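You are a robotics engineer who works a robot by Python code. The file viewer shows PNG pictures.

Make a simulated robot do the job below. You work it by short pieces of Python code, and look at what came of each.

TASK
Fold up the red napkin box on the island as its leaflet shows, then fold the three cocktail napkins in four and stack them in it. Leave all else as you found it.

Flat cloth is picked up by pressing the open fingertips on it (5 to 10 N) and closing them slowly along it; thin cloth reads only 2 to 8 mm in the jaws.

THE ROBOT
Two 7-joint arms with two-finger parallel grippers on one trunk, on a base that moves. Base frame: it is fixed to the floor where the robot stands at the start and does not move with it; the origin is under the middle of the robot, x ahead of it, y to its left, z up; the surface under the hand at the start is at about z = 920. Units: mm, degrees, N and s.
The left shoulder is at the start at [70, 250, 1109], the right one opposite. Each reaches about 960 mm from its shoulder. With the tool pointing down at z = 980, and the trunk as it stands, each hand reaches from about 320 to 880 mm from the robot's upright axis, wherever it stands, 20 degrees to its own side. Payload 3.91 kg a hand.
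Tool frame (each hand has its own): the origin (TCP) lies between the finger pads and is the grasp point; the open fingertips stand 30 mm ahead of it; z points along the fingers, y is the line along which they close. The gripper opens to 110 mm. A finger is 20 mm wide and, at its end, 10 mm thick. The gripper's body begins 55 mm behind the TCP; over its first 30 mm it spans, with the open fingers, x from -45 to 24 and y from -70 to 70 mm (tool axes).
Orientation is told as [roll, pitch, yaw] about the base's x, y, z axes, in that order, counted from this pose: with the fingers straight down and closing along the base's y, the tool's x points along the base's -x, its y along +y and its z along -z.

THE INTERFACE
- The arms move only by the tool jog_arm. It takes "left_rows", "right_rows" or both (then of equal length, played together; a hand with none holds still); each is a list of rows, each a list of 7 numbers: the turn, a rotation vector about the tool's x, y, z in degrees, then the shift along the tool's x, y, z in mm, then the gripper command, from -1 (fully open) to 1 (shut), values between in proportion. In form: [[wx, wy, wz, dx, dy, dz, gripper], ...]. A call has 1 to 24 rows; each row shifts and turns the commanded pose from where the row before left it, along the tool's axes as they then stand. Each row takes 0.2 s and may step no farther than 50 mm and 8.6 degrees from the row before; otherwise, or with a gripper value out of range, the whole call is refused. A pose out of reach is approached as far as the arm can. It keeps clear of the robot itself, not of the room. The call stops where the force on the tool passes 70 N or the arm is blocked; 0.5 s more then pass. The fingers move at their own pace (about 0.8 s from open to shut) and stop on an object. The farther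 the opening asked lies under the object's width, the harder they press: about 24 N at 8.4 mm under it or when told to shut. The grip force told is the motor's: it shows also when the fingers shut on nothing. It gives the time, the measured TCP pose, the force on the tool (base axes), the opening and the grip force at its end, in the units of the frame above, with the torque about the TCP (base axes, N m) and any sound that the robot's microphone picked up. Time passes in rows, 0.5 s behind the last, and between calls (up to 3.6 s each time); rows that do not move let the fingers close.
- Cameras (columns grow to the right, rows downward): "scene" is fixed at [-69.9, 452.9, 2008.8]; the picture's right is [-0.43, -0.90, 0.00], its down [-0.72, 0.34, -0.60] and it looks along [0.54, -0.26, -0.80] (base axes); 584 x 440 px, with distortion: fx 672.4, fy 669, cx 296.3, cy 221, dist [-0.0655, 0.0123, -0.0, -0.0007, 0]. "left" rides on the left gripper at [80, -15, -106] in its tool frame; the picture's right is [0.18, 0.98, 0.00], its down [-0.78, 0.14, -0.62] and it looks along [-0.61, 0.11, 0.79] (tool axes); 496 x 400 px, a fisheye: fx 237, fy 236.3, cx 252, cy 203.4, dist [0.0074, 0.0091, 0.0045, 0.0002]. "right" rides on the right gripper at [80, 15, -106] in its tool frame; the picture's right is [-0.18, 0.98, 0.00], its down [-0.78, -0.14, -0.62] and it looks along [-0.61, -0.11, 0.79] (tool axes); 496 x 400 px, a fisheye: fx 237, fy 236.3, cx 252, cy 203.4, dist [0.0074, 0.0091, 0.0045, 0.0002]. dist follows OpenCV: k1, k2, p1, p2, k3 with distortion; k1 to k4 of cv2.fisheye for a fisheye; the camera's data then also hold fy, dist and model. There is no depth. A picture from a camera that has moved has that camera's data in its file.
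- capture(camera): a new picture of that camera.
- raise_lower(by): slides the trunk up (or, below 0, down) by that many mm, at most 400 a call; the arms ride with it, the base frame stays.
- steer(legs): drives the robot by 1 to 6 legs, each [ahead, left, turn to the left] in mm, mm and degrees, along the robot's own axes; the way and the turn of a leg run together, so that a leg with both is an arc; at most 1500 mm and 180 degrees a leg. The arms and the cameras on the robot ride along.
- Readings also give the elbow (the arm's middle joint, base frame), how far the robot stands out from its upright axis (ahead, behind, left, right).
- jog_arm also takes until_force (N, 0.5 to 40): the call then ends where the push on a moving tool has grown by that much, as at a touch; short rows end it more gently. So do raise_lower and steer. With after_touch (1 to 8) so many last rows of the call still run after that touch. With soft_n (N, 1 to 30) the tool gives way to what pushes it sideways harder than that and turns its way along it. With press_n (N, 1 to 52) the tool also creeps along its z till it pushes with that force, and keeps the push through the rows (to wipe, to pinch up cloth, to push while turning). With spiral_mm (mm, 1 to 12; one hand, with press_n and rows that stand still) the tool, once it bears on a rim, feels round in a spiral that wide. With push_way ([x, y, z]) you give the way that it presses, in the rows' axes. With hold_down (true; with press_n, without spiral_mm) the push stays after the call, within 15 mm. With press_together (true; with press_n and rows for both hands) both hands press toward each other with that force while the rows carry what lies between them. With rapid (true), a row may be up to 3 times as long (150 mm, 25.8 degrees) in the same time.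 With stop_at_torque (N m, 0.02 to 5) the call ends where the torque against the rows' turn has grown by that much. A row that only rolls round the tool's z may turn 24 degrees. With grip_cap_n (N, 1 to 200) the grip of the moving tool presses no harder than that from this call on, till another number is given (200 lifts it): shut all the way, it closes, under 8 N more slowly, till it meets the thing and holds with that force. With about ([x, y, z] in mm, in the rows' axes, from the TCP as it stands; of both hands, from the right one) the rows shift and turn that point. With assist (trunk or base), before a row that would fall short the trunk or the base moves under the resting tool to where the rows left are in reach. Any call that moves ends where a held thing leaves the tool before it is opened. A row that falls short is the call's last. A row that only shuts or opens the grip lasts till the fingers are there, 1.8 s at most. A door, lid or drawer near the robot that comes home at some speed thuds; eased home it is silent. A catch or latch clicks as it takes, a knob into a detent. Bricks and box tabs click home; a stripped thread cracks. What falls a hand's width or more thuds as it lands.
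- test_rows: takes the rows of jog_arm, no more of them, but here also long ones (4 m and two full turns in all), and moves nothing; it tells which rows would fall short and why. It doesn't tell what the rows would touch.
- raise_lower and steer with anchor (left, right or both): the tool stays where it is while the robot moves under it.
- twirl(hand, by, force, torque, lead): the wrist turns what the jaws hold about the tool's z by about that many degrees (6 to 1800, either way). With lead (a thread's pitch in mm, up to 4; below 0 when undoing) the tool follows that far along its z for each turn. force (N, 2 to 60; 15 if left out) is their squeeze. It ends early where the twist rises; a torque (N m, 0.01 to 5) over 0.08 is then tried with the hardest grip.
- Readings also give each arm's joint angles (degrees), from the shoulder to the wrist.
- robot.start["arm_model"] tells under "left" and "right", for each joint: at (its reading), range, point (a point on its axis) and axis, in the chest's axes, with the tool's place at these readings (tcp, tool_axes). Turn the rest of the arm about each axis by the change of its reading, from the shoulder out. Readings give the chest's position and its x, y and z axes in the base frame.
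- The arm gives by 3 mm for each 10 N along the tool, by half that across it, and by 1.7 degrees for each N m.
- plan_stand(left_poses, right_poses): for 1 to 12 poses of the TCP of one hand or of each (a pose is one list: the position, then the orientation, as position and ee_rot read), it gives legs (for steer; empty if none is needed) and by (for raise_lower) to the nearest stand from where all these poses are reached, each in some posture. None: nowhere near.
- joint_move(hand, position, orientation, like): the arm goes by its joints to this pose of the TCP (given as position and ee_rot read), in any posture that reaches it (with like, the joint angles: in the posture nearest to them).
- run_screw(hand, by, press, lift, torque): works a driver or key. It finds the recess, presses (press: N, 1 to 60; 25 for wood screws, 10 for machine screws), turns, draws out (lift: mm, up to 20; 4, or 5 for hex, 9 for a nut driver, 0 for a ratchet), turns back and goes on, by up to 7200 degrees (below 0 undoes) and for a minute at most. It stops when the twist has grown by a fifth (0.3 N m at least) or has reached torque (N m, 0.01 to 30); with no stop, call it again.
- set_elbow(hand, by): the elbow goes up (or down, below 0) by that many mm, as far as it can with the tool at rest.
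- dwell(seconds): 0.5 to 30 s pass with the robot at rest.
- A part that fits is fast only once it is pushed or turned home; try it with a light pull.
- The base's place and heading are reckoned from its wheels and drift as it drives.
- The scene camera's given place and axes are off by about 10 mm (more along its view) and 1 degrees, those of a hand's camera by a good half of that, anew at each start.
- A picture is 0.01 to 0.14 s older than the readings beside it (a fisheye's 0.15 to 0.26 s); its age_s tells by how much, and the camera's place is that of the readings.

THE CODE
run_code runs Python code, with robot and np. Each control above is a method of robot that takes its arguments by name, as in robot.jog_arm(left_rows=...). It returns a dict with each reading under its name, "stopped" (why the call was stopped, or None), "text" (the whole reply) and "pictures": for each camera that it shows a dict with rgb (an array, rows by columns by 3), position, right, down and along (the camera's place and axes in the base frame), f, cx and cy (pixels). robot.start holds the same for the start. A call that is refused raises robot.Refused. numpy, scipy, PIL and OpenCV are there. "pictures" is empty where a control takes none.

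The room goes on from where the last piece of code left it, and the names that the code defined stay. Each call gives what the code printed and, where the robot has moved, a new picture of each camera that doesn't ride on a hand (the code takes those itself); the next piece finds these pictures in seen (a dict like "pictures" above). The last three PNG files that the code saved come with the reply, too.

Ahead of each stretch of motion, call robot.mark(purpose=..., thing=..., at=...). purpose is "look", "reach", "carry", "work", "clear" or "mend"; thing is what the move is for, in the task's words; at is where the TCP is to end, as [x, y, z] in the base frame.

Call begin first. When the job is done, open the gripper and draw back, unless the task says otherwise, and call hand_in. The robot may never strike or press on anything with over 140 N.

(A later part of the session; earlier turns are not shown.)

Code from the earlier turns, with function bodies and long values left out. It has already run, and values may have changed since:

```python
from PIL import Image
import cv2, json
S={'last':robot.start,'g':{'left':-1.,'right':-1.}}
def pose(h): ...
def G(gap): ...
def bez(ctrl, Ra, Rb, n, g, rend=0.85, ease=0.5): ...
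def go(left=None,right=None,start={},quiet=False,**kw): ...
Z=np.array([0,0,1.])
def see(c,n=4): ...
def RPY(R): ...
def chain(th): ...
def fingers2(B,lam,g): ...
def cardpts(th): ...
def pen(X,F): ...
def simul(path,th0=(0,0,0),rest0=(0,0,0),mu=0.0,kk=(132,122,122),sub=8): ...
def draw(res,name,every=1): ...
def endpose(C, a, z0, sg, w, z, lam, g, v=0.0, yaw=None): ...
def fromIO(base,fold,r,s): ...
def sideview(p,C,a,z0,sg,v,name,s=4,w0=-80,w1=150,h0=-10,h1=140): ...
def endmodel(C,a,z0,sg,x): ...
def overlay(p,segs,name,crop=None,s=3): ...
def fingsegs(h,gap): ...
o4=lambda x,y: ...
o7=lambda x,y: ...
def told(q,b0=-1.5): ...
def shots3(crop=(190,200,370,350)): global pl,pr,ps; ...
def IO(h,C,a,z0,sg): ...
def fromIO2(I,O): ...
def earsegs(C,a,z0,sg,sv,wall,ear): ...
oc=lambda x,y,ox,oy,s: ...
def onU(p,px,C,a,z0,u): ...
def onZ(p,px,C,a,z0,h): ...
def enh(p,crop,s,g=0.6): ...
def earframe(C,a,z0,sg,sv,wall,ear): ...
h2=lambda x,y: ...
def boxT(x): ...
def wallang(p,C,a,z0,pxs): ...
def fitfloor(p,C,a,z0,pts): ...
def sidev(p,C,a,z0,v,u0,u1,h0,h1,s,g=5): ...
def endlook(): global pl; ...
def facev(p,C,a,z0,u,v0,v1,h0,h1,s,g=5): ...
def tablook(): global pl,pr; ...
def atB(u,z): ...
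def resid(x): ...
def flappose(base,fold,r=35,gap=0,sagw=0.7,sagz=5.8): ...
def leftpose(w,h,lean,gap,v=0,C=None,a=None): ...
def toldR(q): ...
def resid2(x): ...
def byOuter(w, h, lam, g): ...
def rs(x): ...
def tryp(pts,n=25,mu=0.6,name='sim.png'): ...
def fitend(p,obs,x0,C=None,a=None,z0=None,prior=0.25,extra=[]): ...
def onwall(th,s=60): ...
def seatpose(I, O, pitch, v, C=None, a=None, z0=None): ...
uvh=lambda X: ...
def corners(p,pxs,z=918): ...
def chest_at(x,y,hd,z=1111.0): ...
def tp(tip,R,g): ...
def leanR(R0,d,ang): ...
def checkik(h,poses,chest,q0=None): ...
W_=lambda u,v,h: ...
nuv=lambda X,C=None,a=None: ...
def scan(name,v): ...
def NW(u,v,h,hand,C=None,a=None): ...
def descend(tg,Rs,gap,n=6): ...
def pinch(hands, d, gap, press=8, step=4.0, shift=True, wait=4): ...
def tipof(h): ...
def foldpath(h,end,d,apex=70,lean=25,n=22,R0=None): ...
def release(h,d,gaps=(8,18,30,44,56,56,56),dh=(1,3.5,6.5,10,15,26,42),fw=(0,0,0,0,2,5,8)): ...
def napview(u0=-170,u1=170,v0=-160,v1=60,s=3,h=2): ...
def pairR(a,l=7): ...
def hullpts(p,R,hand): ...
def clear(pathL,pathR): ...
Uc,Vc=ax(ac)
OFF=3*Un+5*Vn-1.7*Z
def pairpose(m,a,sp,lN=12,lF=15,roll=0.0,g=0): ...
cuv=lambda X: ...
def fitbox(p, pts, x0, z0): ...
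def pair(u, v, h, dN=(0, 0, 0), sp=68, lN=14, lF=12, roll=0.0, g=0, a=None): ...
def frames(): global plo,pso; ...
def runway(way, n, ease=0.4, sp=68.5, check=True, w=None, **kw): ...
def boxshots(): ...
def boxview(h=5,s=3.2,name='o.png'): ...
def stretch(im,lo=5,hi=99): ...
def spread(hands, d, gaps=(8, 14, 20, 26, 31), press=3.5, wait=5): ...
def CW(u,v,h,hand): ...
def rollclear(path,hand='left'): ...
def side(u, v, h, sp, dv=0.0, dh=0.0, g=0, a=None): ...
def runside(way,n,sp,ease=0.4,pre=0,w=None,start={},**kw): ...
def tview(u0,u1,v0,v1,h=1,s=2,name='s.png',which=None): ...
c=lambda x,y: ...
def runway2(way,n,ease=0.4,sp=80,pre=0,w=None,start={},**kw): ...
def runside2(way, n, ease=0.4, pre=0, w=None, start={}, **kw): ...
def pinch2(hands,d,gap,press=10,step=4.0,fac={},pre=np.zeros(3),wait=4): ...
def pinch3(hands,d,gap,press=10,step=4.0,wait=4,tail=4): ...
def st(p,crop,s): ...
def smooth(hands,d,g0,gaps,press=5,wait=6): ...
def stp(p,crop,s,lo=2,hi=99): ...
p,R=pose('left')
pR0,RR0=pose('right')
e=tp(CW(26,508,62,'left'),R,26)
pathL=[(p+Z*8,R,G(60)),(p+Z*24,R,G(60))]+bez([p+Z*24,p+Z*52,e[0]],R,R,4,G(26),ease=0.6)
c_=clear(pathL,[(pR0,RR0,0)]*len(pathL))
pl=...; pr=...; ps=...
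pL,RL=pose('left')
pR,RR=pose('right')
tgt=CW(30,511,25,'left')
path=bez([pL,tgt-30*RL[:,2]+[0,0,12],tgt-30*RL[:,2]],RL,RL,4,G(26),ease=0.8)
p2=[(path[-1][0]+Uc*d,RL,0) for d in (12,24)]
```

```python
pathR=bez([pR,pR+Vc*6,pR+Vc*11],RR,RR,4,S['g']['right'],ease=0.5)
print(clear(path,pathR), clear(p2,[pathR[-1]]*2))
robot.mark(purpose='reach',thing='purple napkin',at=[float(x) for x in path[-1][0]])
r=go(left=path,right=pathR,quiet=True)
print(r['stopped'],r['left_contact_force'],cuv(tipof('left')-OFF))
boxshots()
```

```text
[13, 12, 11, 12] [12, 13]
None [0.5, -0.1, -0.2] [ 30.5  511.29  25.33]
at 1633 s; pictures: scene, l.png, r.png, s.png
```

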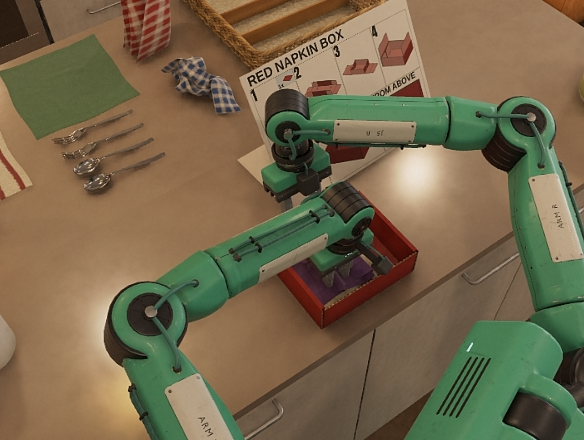

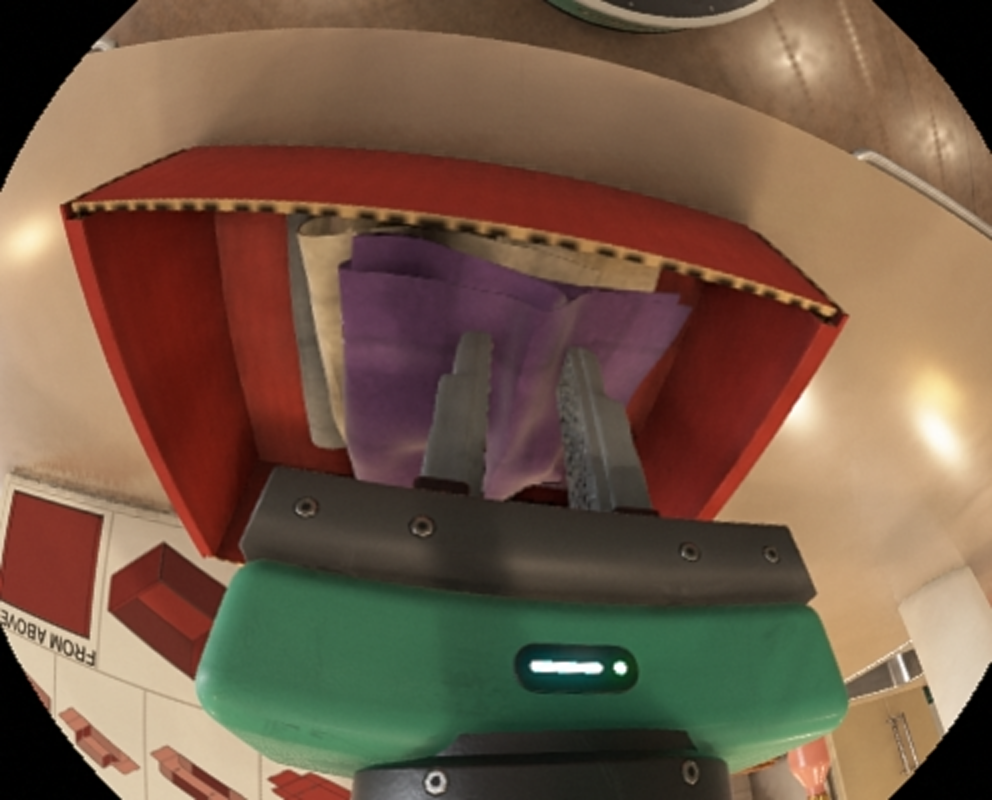

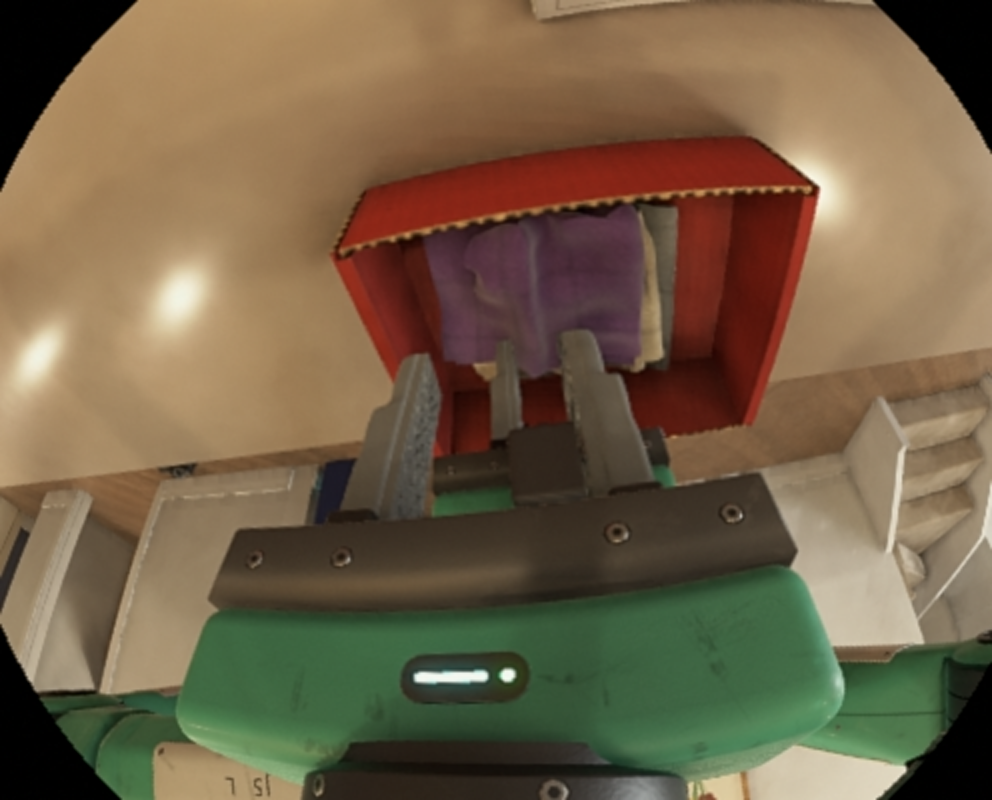

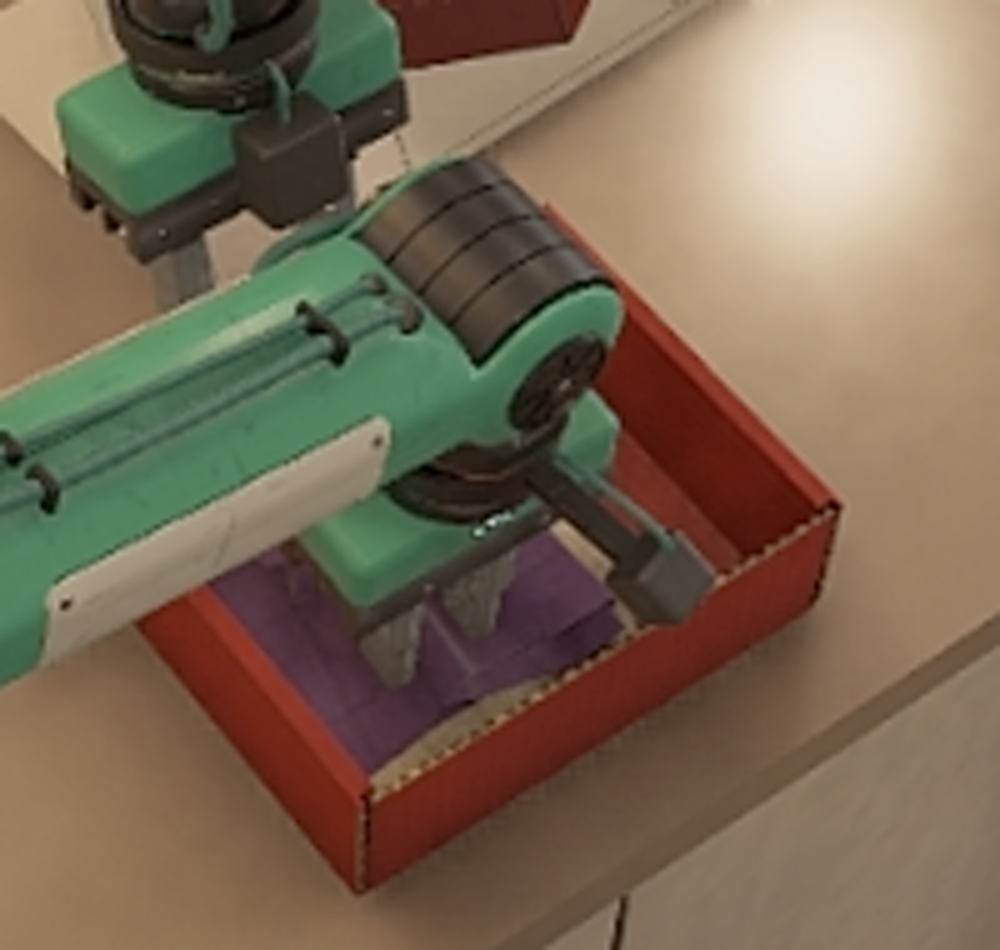

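```python
pL,RL=pose('left')
pr0,pl0,ps0=pr,pl,ps
robot.mark(purpose='work',thing='purple napkin',at=[float(x) for x in pL+Uc*12])
path=[(pL,RL,G(14)),(pL,RL,G(3)),(pL,RL,G(3)),(pL,RL,G(3))]+[(pL+Uc*d+np.array([0,0,z]),RL,G(3)) for d,z in ((2,0.5),(5,1.5),(9,2.5),(12,3))]
r=go(left=path,quiet=True)
print(r['stopped'],r['left_contact_force'],r['left_finger_gap'],r['left_finger_force'],cuv(tipof('left')-OFF))
boxshots()
def crop(p,b,s): 
    x0,y0,x1,y1=b; a=p['rgb'][y0:y1,x0:x1]
    a=np.clip((a/255.)**0.7*255,0,255).astype(np.uint8)
    return cv2.resize(a,None,fx=s,fy=s,interpolation=cv2.INTER_CUBIC)
Image.fromarray(np.hstack([crop(pr0,(195,85,355,205),5),crop(pr,(195,85,355,205),5)])).save('r.png')
```

```text
None [0.7, -0.5, -0.3] 4.3 4.3 [ 42.77 511.01  28.33]
at 1635 s; pictures: scene, l.png, s.png, r.png
```

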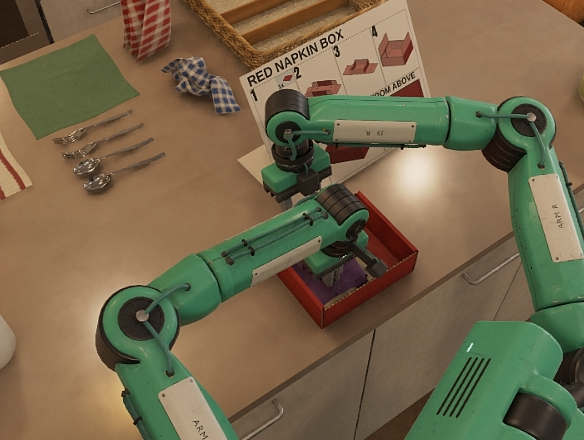

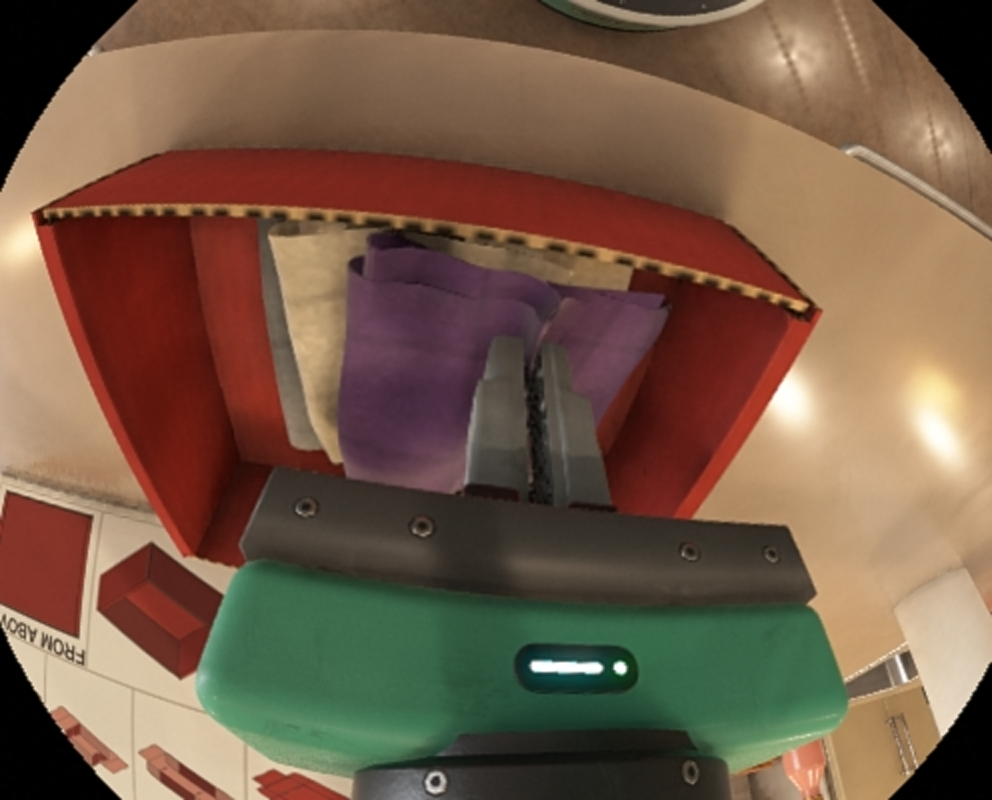

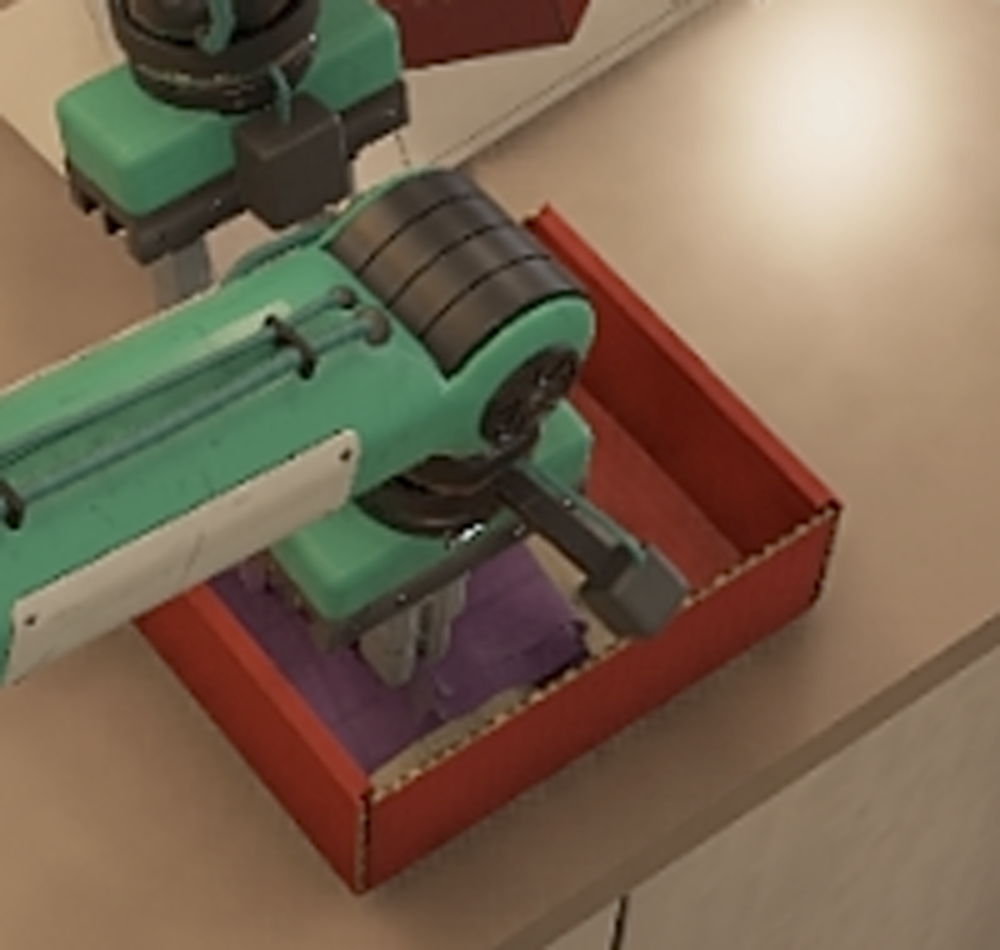

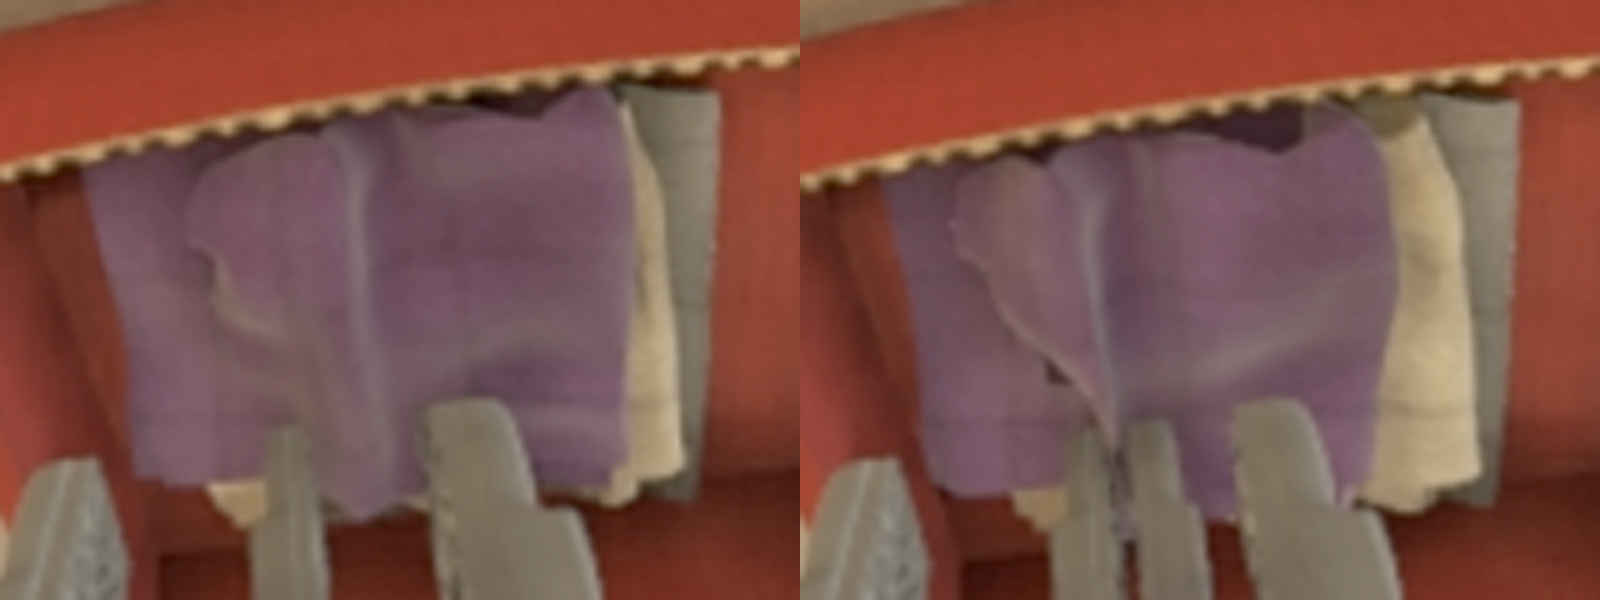

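```python
pl=see('left',10);pr=see('right',10);ps=see('scene',10);frames()
Image.fromarray(np.hstack([crop(pl0,(215,115,355,225),6),crop(pl,(215,115,355,225),6)])).save('l.png')
Image.fromarray(np.hstack([crop(pr0,(210,105,300,200),9),crop(pr,(210,105,300,200),9)])).save('r.png')
Image.fromarray(np.hstack([crop(ps0,(295,255,385,315),9),crop(ps,(295,255,385,315),9)])).save('s.png')
```

```text
at 1635 s; pictures: l.png, r.png, s.png
```

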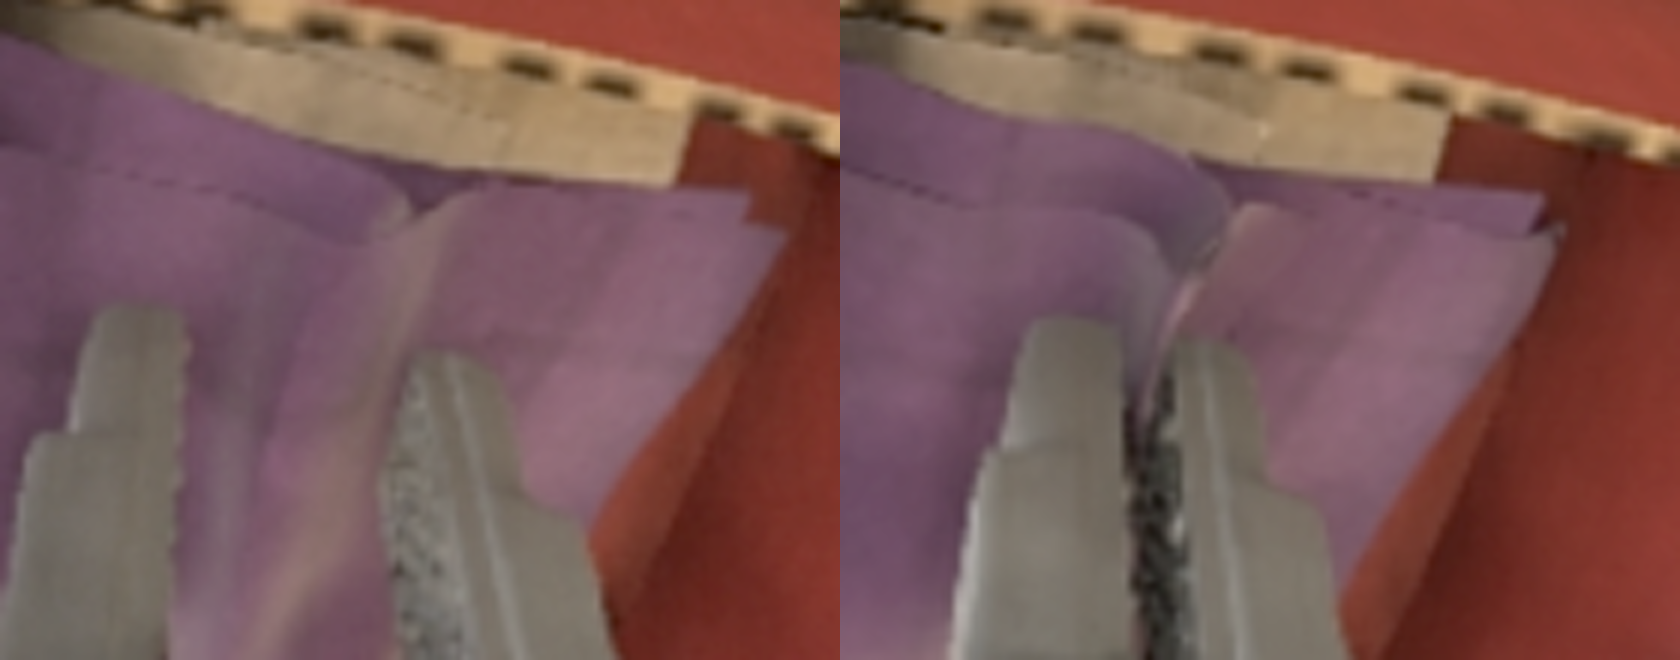

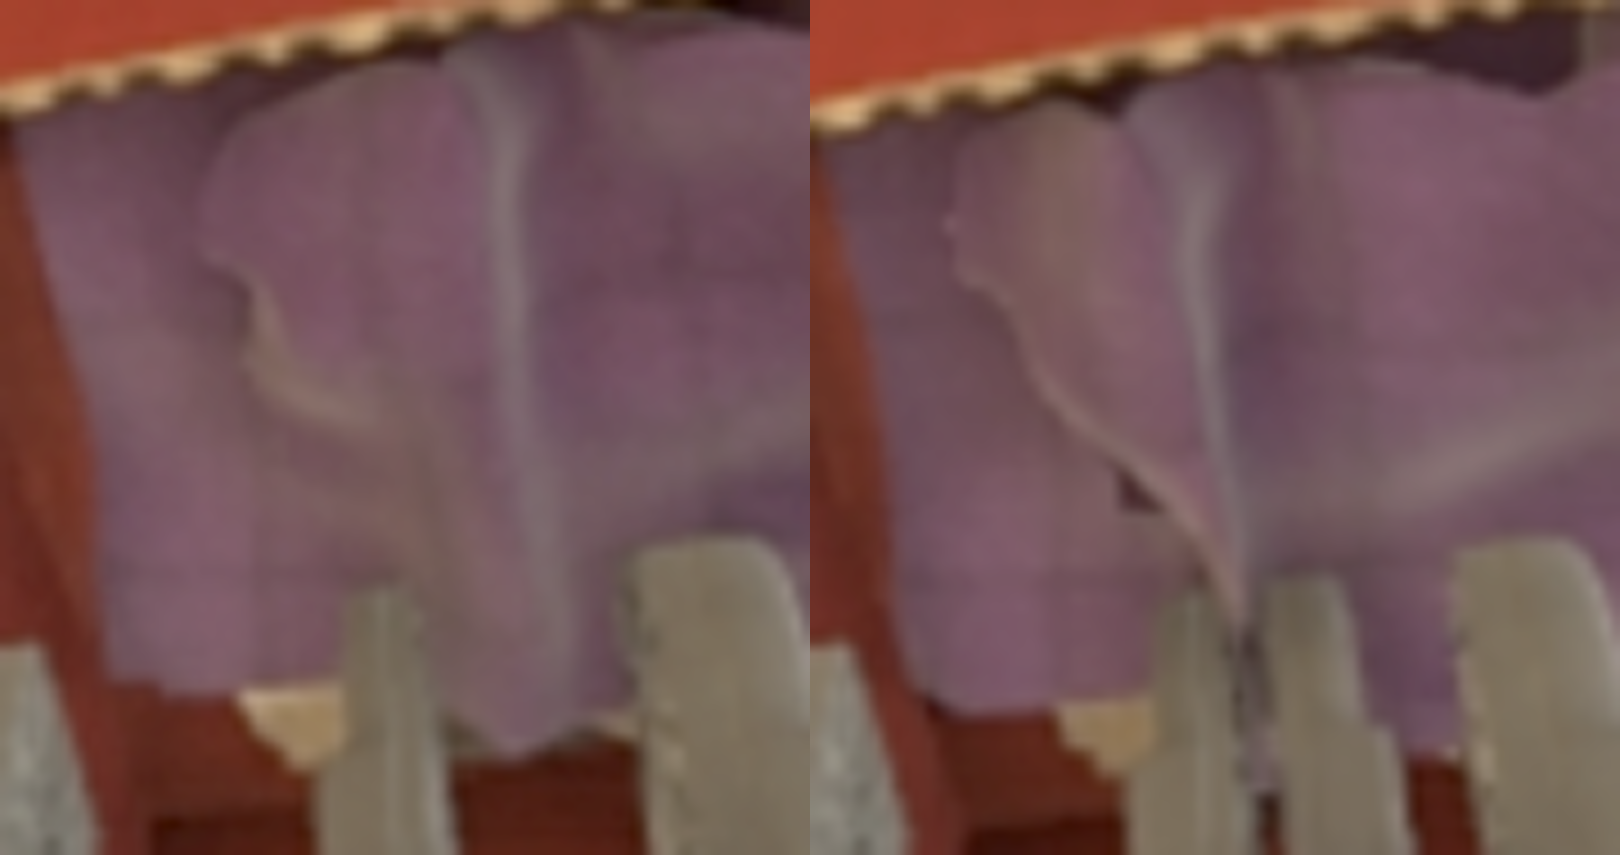

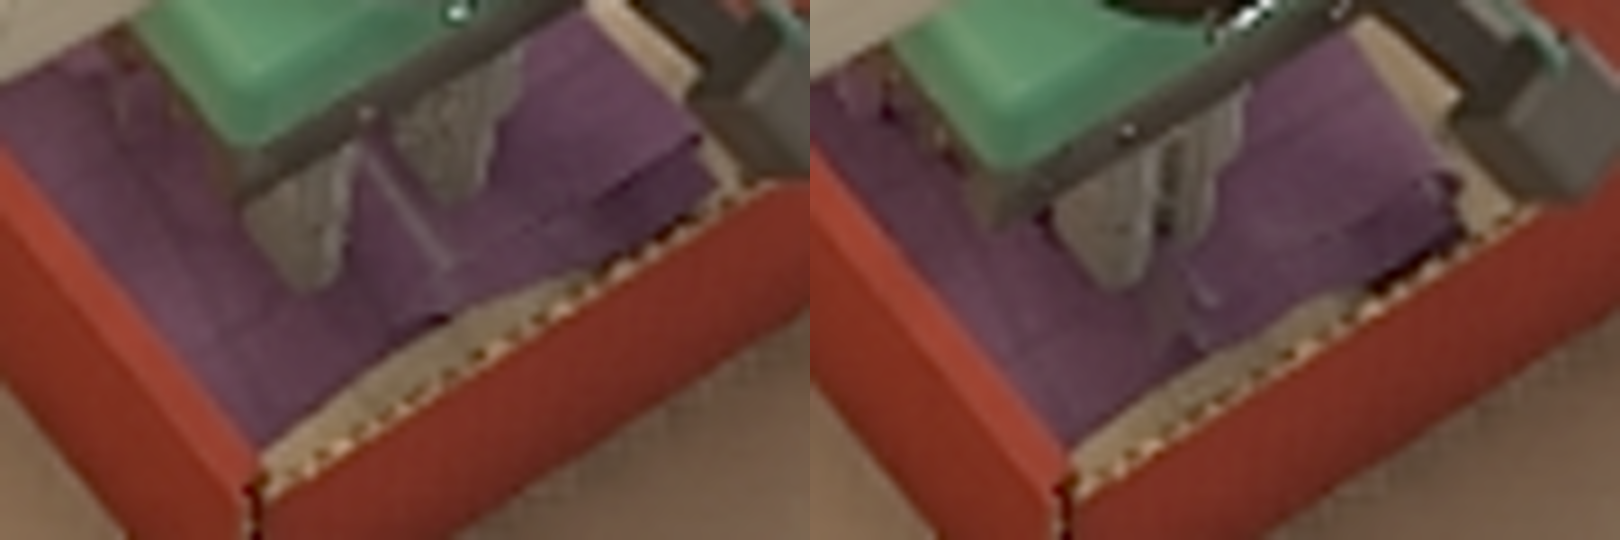

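```python
pL,RL=pose('left'); pR,RR=pose('right')
pr1,pl1,ps1=pr,pl,ps
path=[(pL+Uc*d+np.array([0,0,z]),RL,G(3)) for d,z in ((2,0.2),(5.5,0.5),(10,0.5),(14.5,0),(17,-0.5))]
print(clear(path,[(pR,RR,0)]*len(path)))
robot.mark(purpose='work',thing='purple napkin',at=[float(x) for x in path[-1][0]])
r=go(left=path,quiet=True)
print(r['stopped'],r['left_contact_force'],r['left_finger_gap'],r['left_finger_force'],cuv(tipof('left')-OFF))
pl=see('left',8);pr=see('right',8);ps=see('scene',8);frames()
Image.fromarray(np.hstack([crop(pl1,(125,95,365,250),3.5),crop(pl,(125,95,365,250),3.5)])).save('l.png')
Image.fromarray(np.hstack([crop(pr1,(195,85,355,205),5),crop(pr,(195,85,355,205),5)])).save('r.png')
Image.fromarray(np.hstack([crop(ps1,(295,255,385,315),9),crop(ps,(295,255,385,315),9)])).save('s.png')
```

```text
[13, 13, 13, 13, 13]
None [0.5, -0.4, -0.1] 4.3 4.9 [ 60.11 511.07  27.43]
at 1637 s; pictures: scene, l.png, r.png, s.png
```

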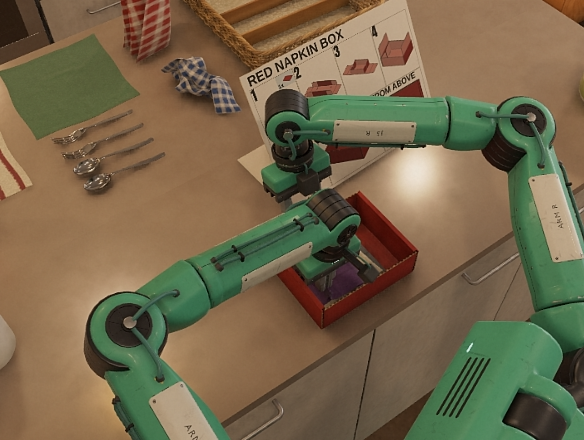

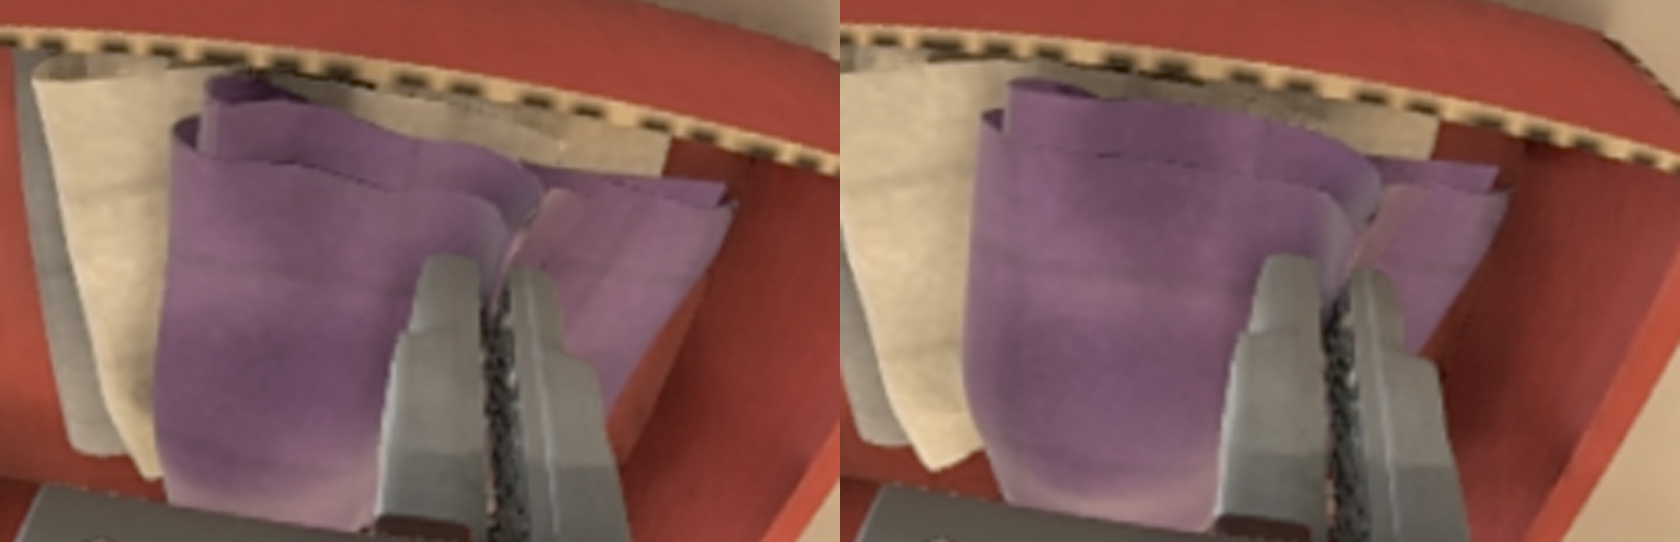

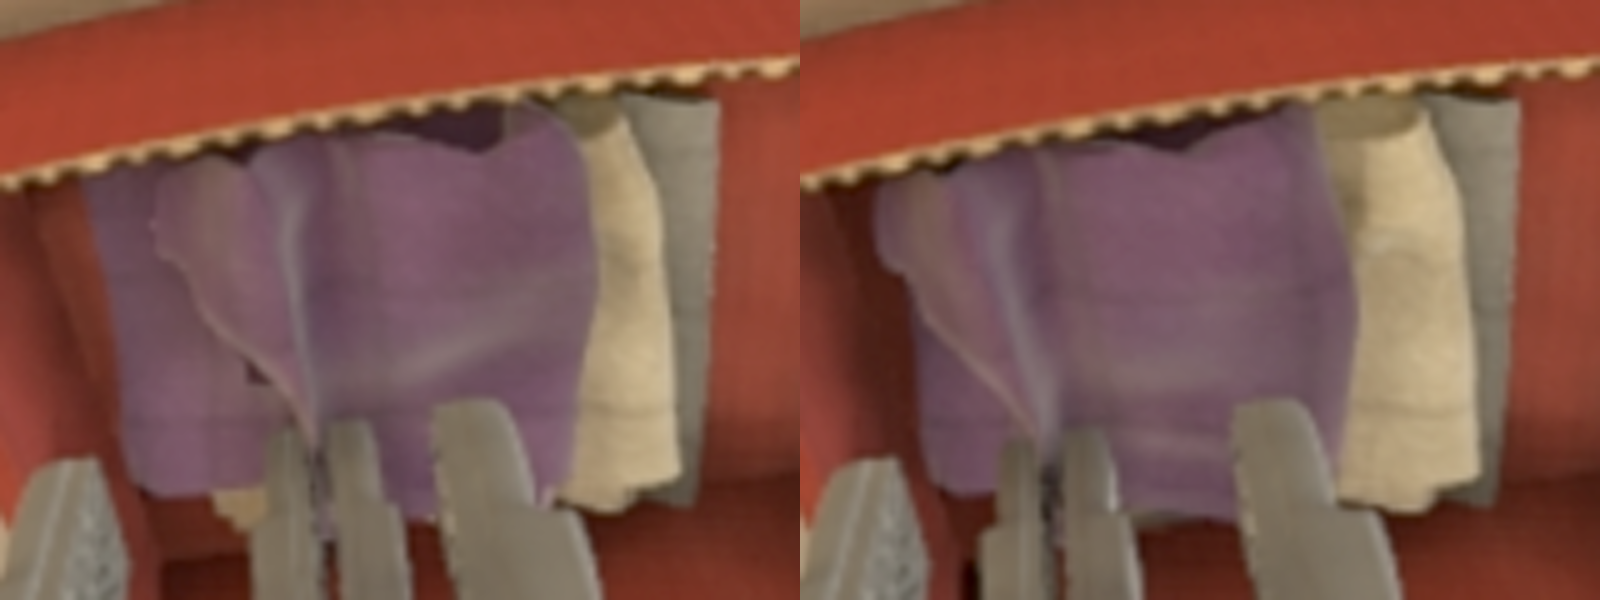

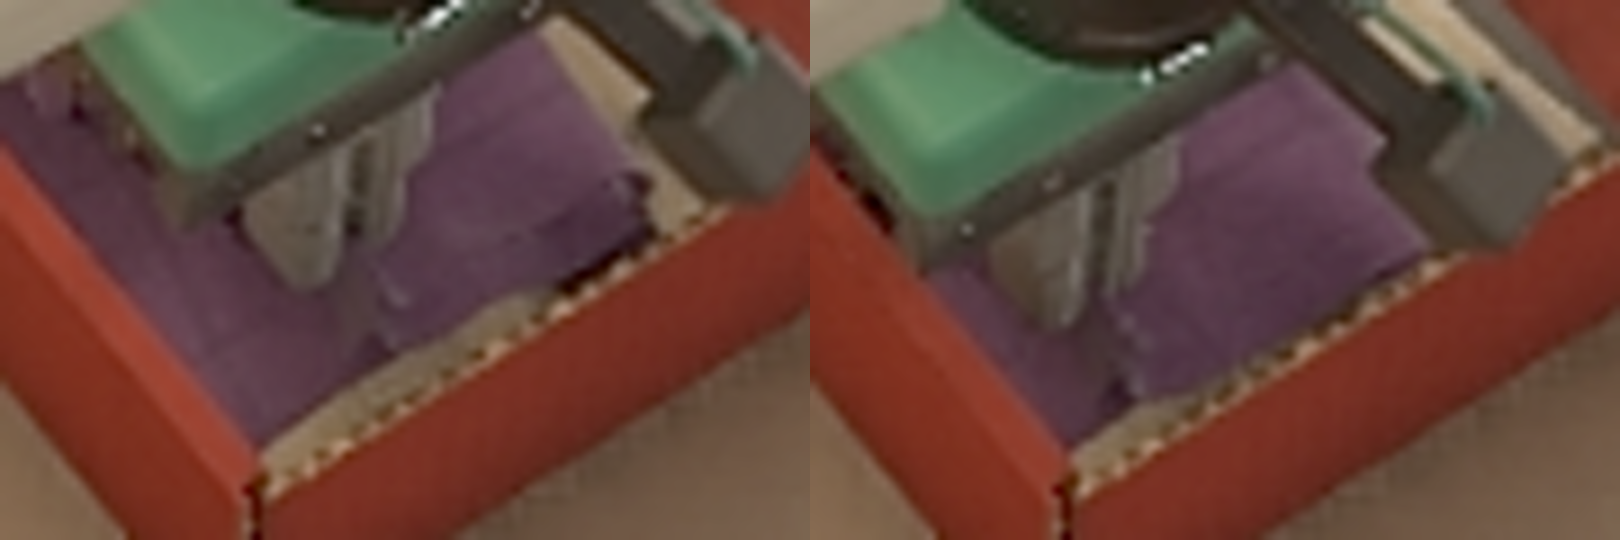

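```python
pL,RL=pose('left'); pR,RR=pose('right')
pr2,pl2,ps2=pr,pl,ps
Zv=np.array([0,0,1.])
path=[(pL-Zv*1.5,RL,G(10)),(pL-Zv*2,RL,G(17)),(pL-Zv*2-Uc*1,RL,G(24)),(pL-Zv*1-Uc*1,RL,G(24)),(pL+Zv*4-Uc*1,RL,G(24)),(pL+Zv*14-Uc*1,RL,G(24)),(pL+Zv*28-Uc*1,RL,G(24)),(pL+Zv*42-Uc*1-Vc*2,RL,G(24)),(pL+Zv*50-Uc*1-Vc*4,RL,G(24))]
print(clear(path,[(pR,RR,0)]*len(path)))
robot.mark(purpose='clear',thing='purple napkin',at=[float(x) for x in path[-1][0]])
r=go(left=path,quiet=True)
print(r['stopped'],r['left_contact_force'],r['left_finger_gap'],r['left_finger_force'],cuv(tipof('left')-OFF))
pl=see('left',8);pr=see('right',8);ps=see('scene',8);frames()
Image.fromarray(crop(pl,(100,70,380,270),5)).save('l.png')
Image.fromarray(np.hstack([crop(pr2,(195,85,355,205),5),crop(pr,(195,85,355,205),5)])).save('r.png')
Image.fromarray(np.hstack([crop(ps2,(285,245,385,325),8),crop(ps,(285,245,385,325),8)])).save('s.png')
```

```text
[13, 13, 13, 13, 13, 15, 19, 21, 23]
None [0.5, -0.1, -0.7] 24.3 0.1 [ 59.28 507.24  77.64]
at 1639 s; pictures: scene, l.png, r.png, s.png
```

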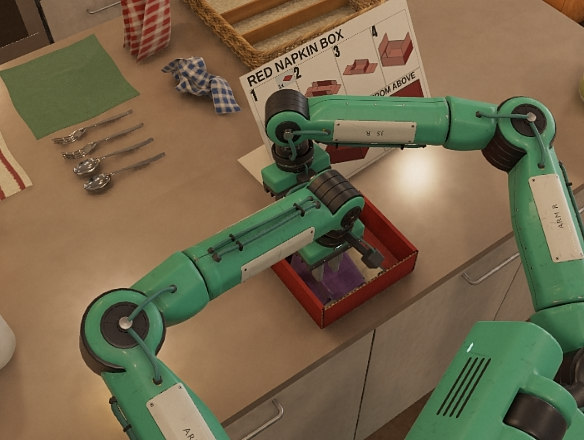

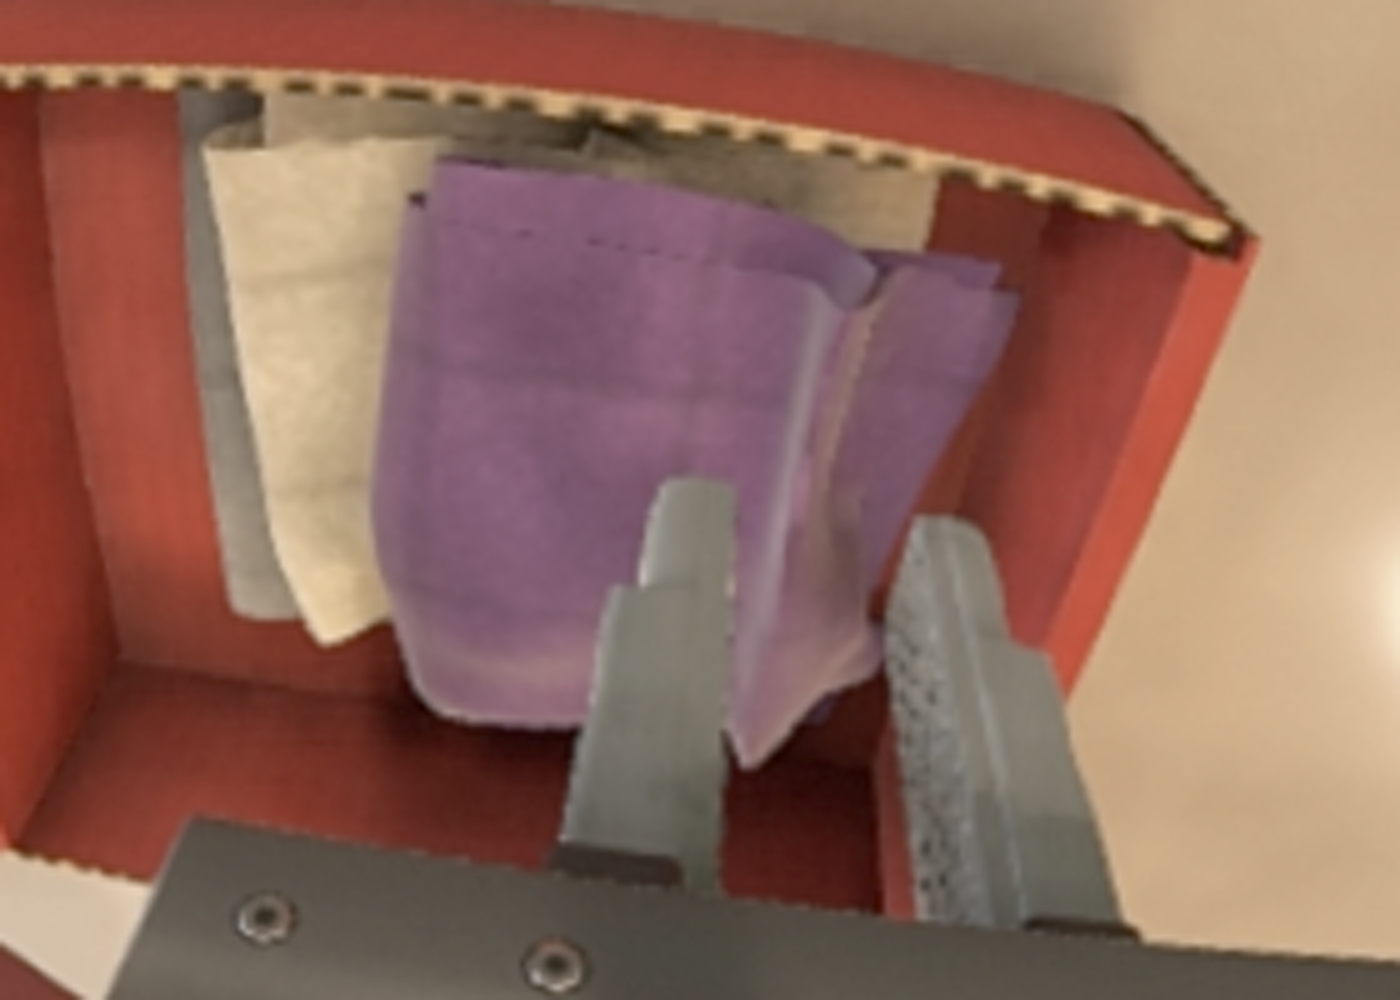

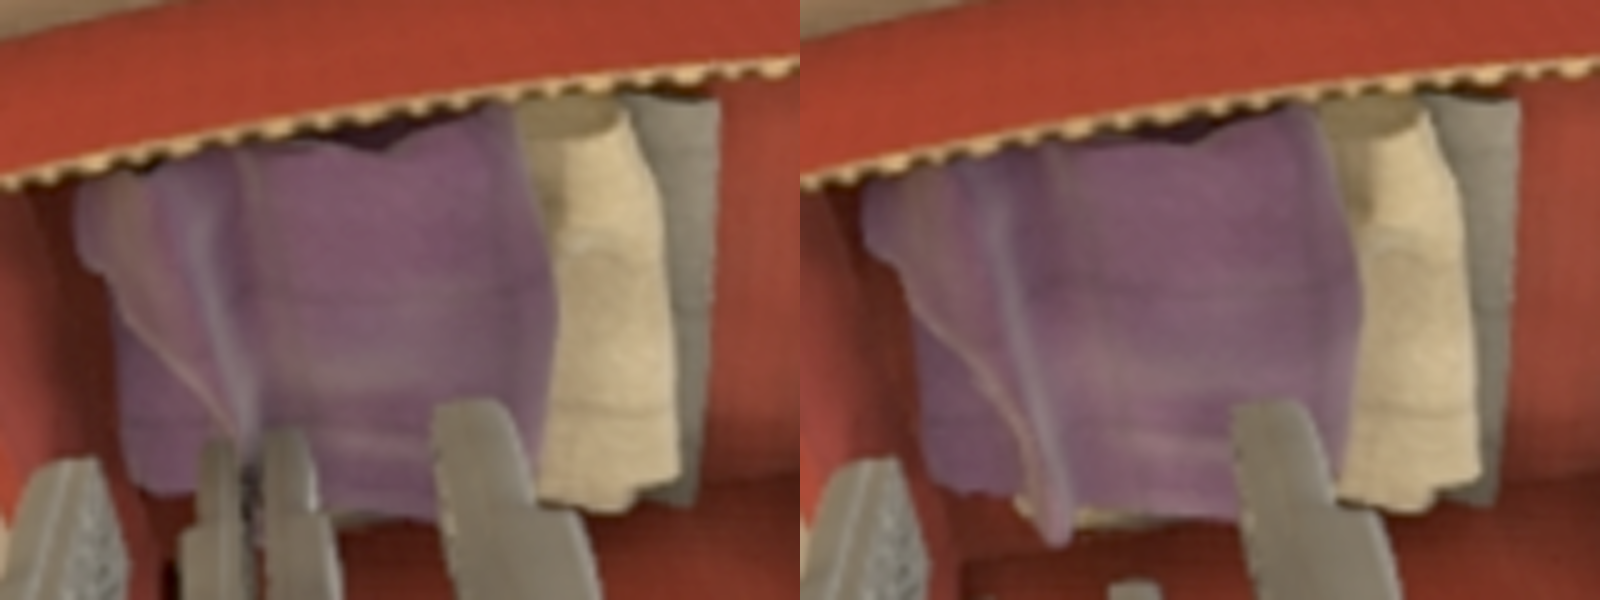

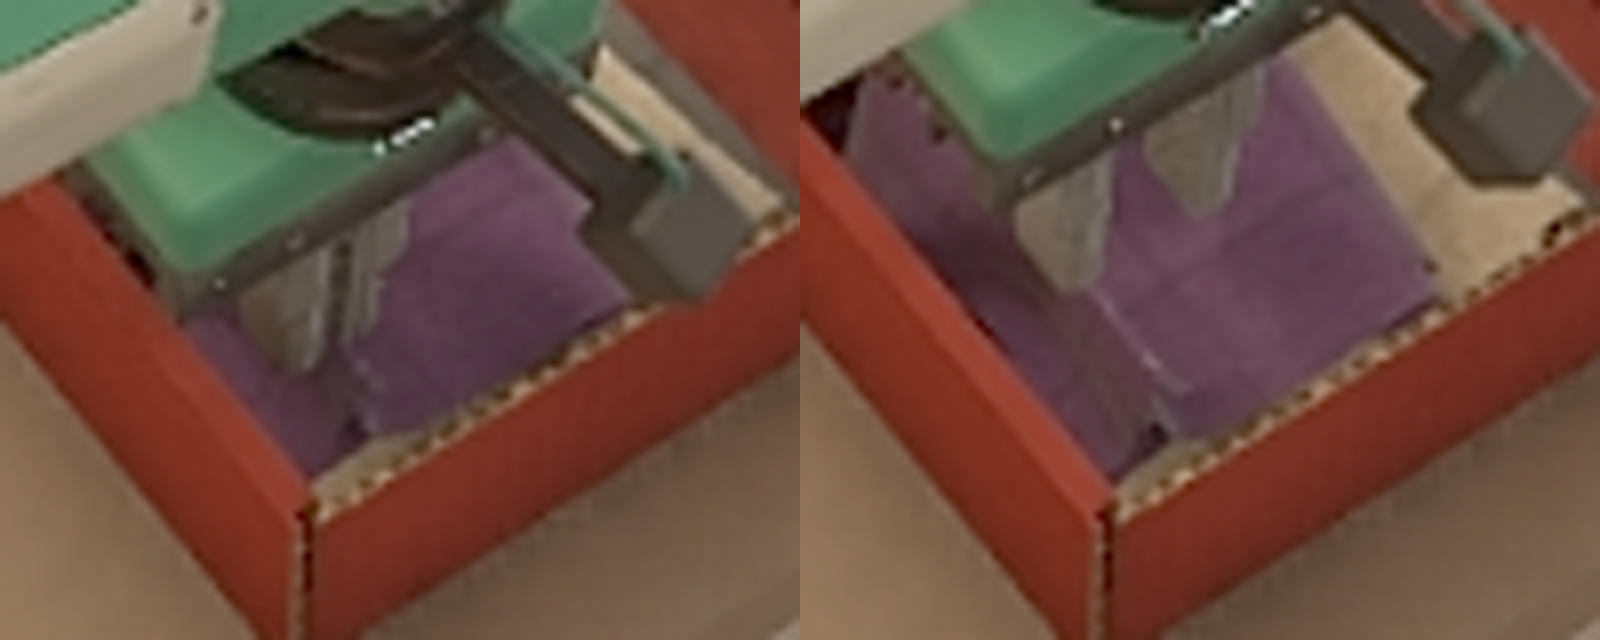

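```python
boxview(h=22,s=2.6,name='o.png')
print({k:robot.start[k] for k in robot.start if 'position' in k or 'rot' in k or 'angles' in k or 'gap' in k})
```

```text
{'left_position': [539.0, 429.8, 1101.9], 'left_ee_rot': [-0.2, 0.3, 0.5], 'left_finger_gap': 110.1, 'left_joint angles': [134.6, 64.0, -120.0, 98.7, 109.8, -98.1, 31.6], 'right_position': [487.4, -104.1, 1120.4], 'right_ee_rot': [-0.2, 0.1, 0.2], 'right_finger_gap': 110.1, 'right_joint angles': [116.5, 33.9, -90.4, 108.6, -64.6, 96.5, -104.1], 'chest position': [4.1, 1.2, 1108.9]}
at 1639 s; pictures: o.png
```

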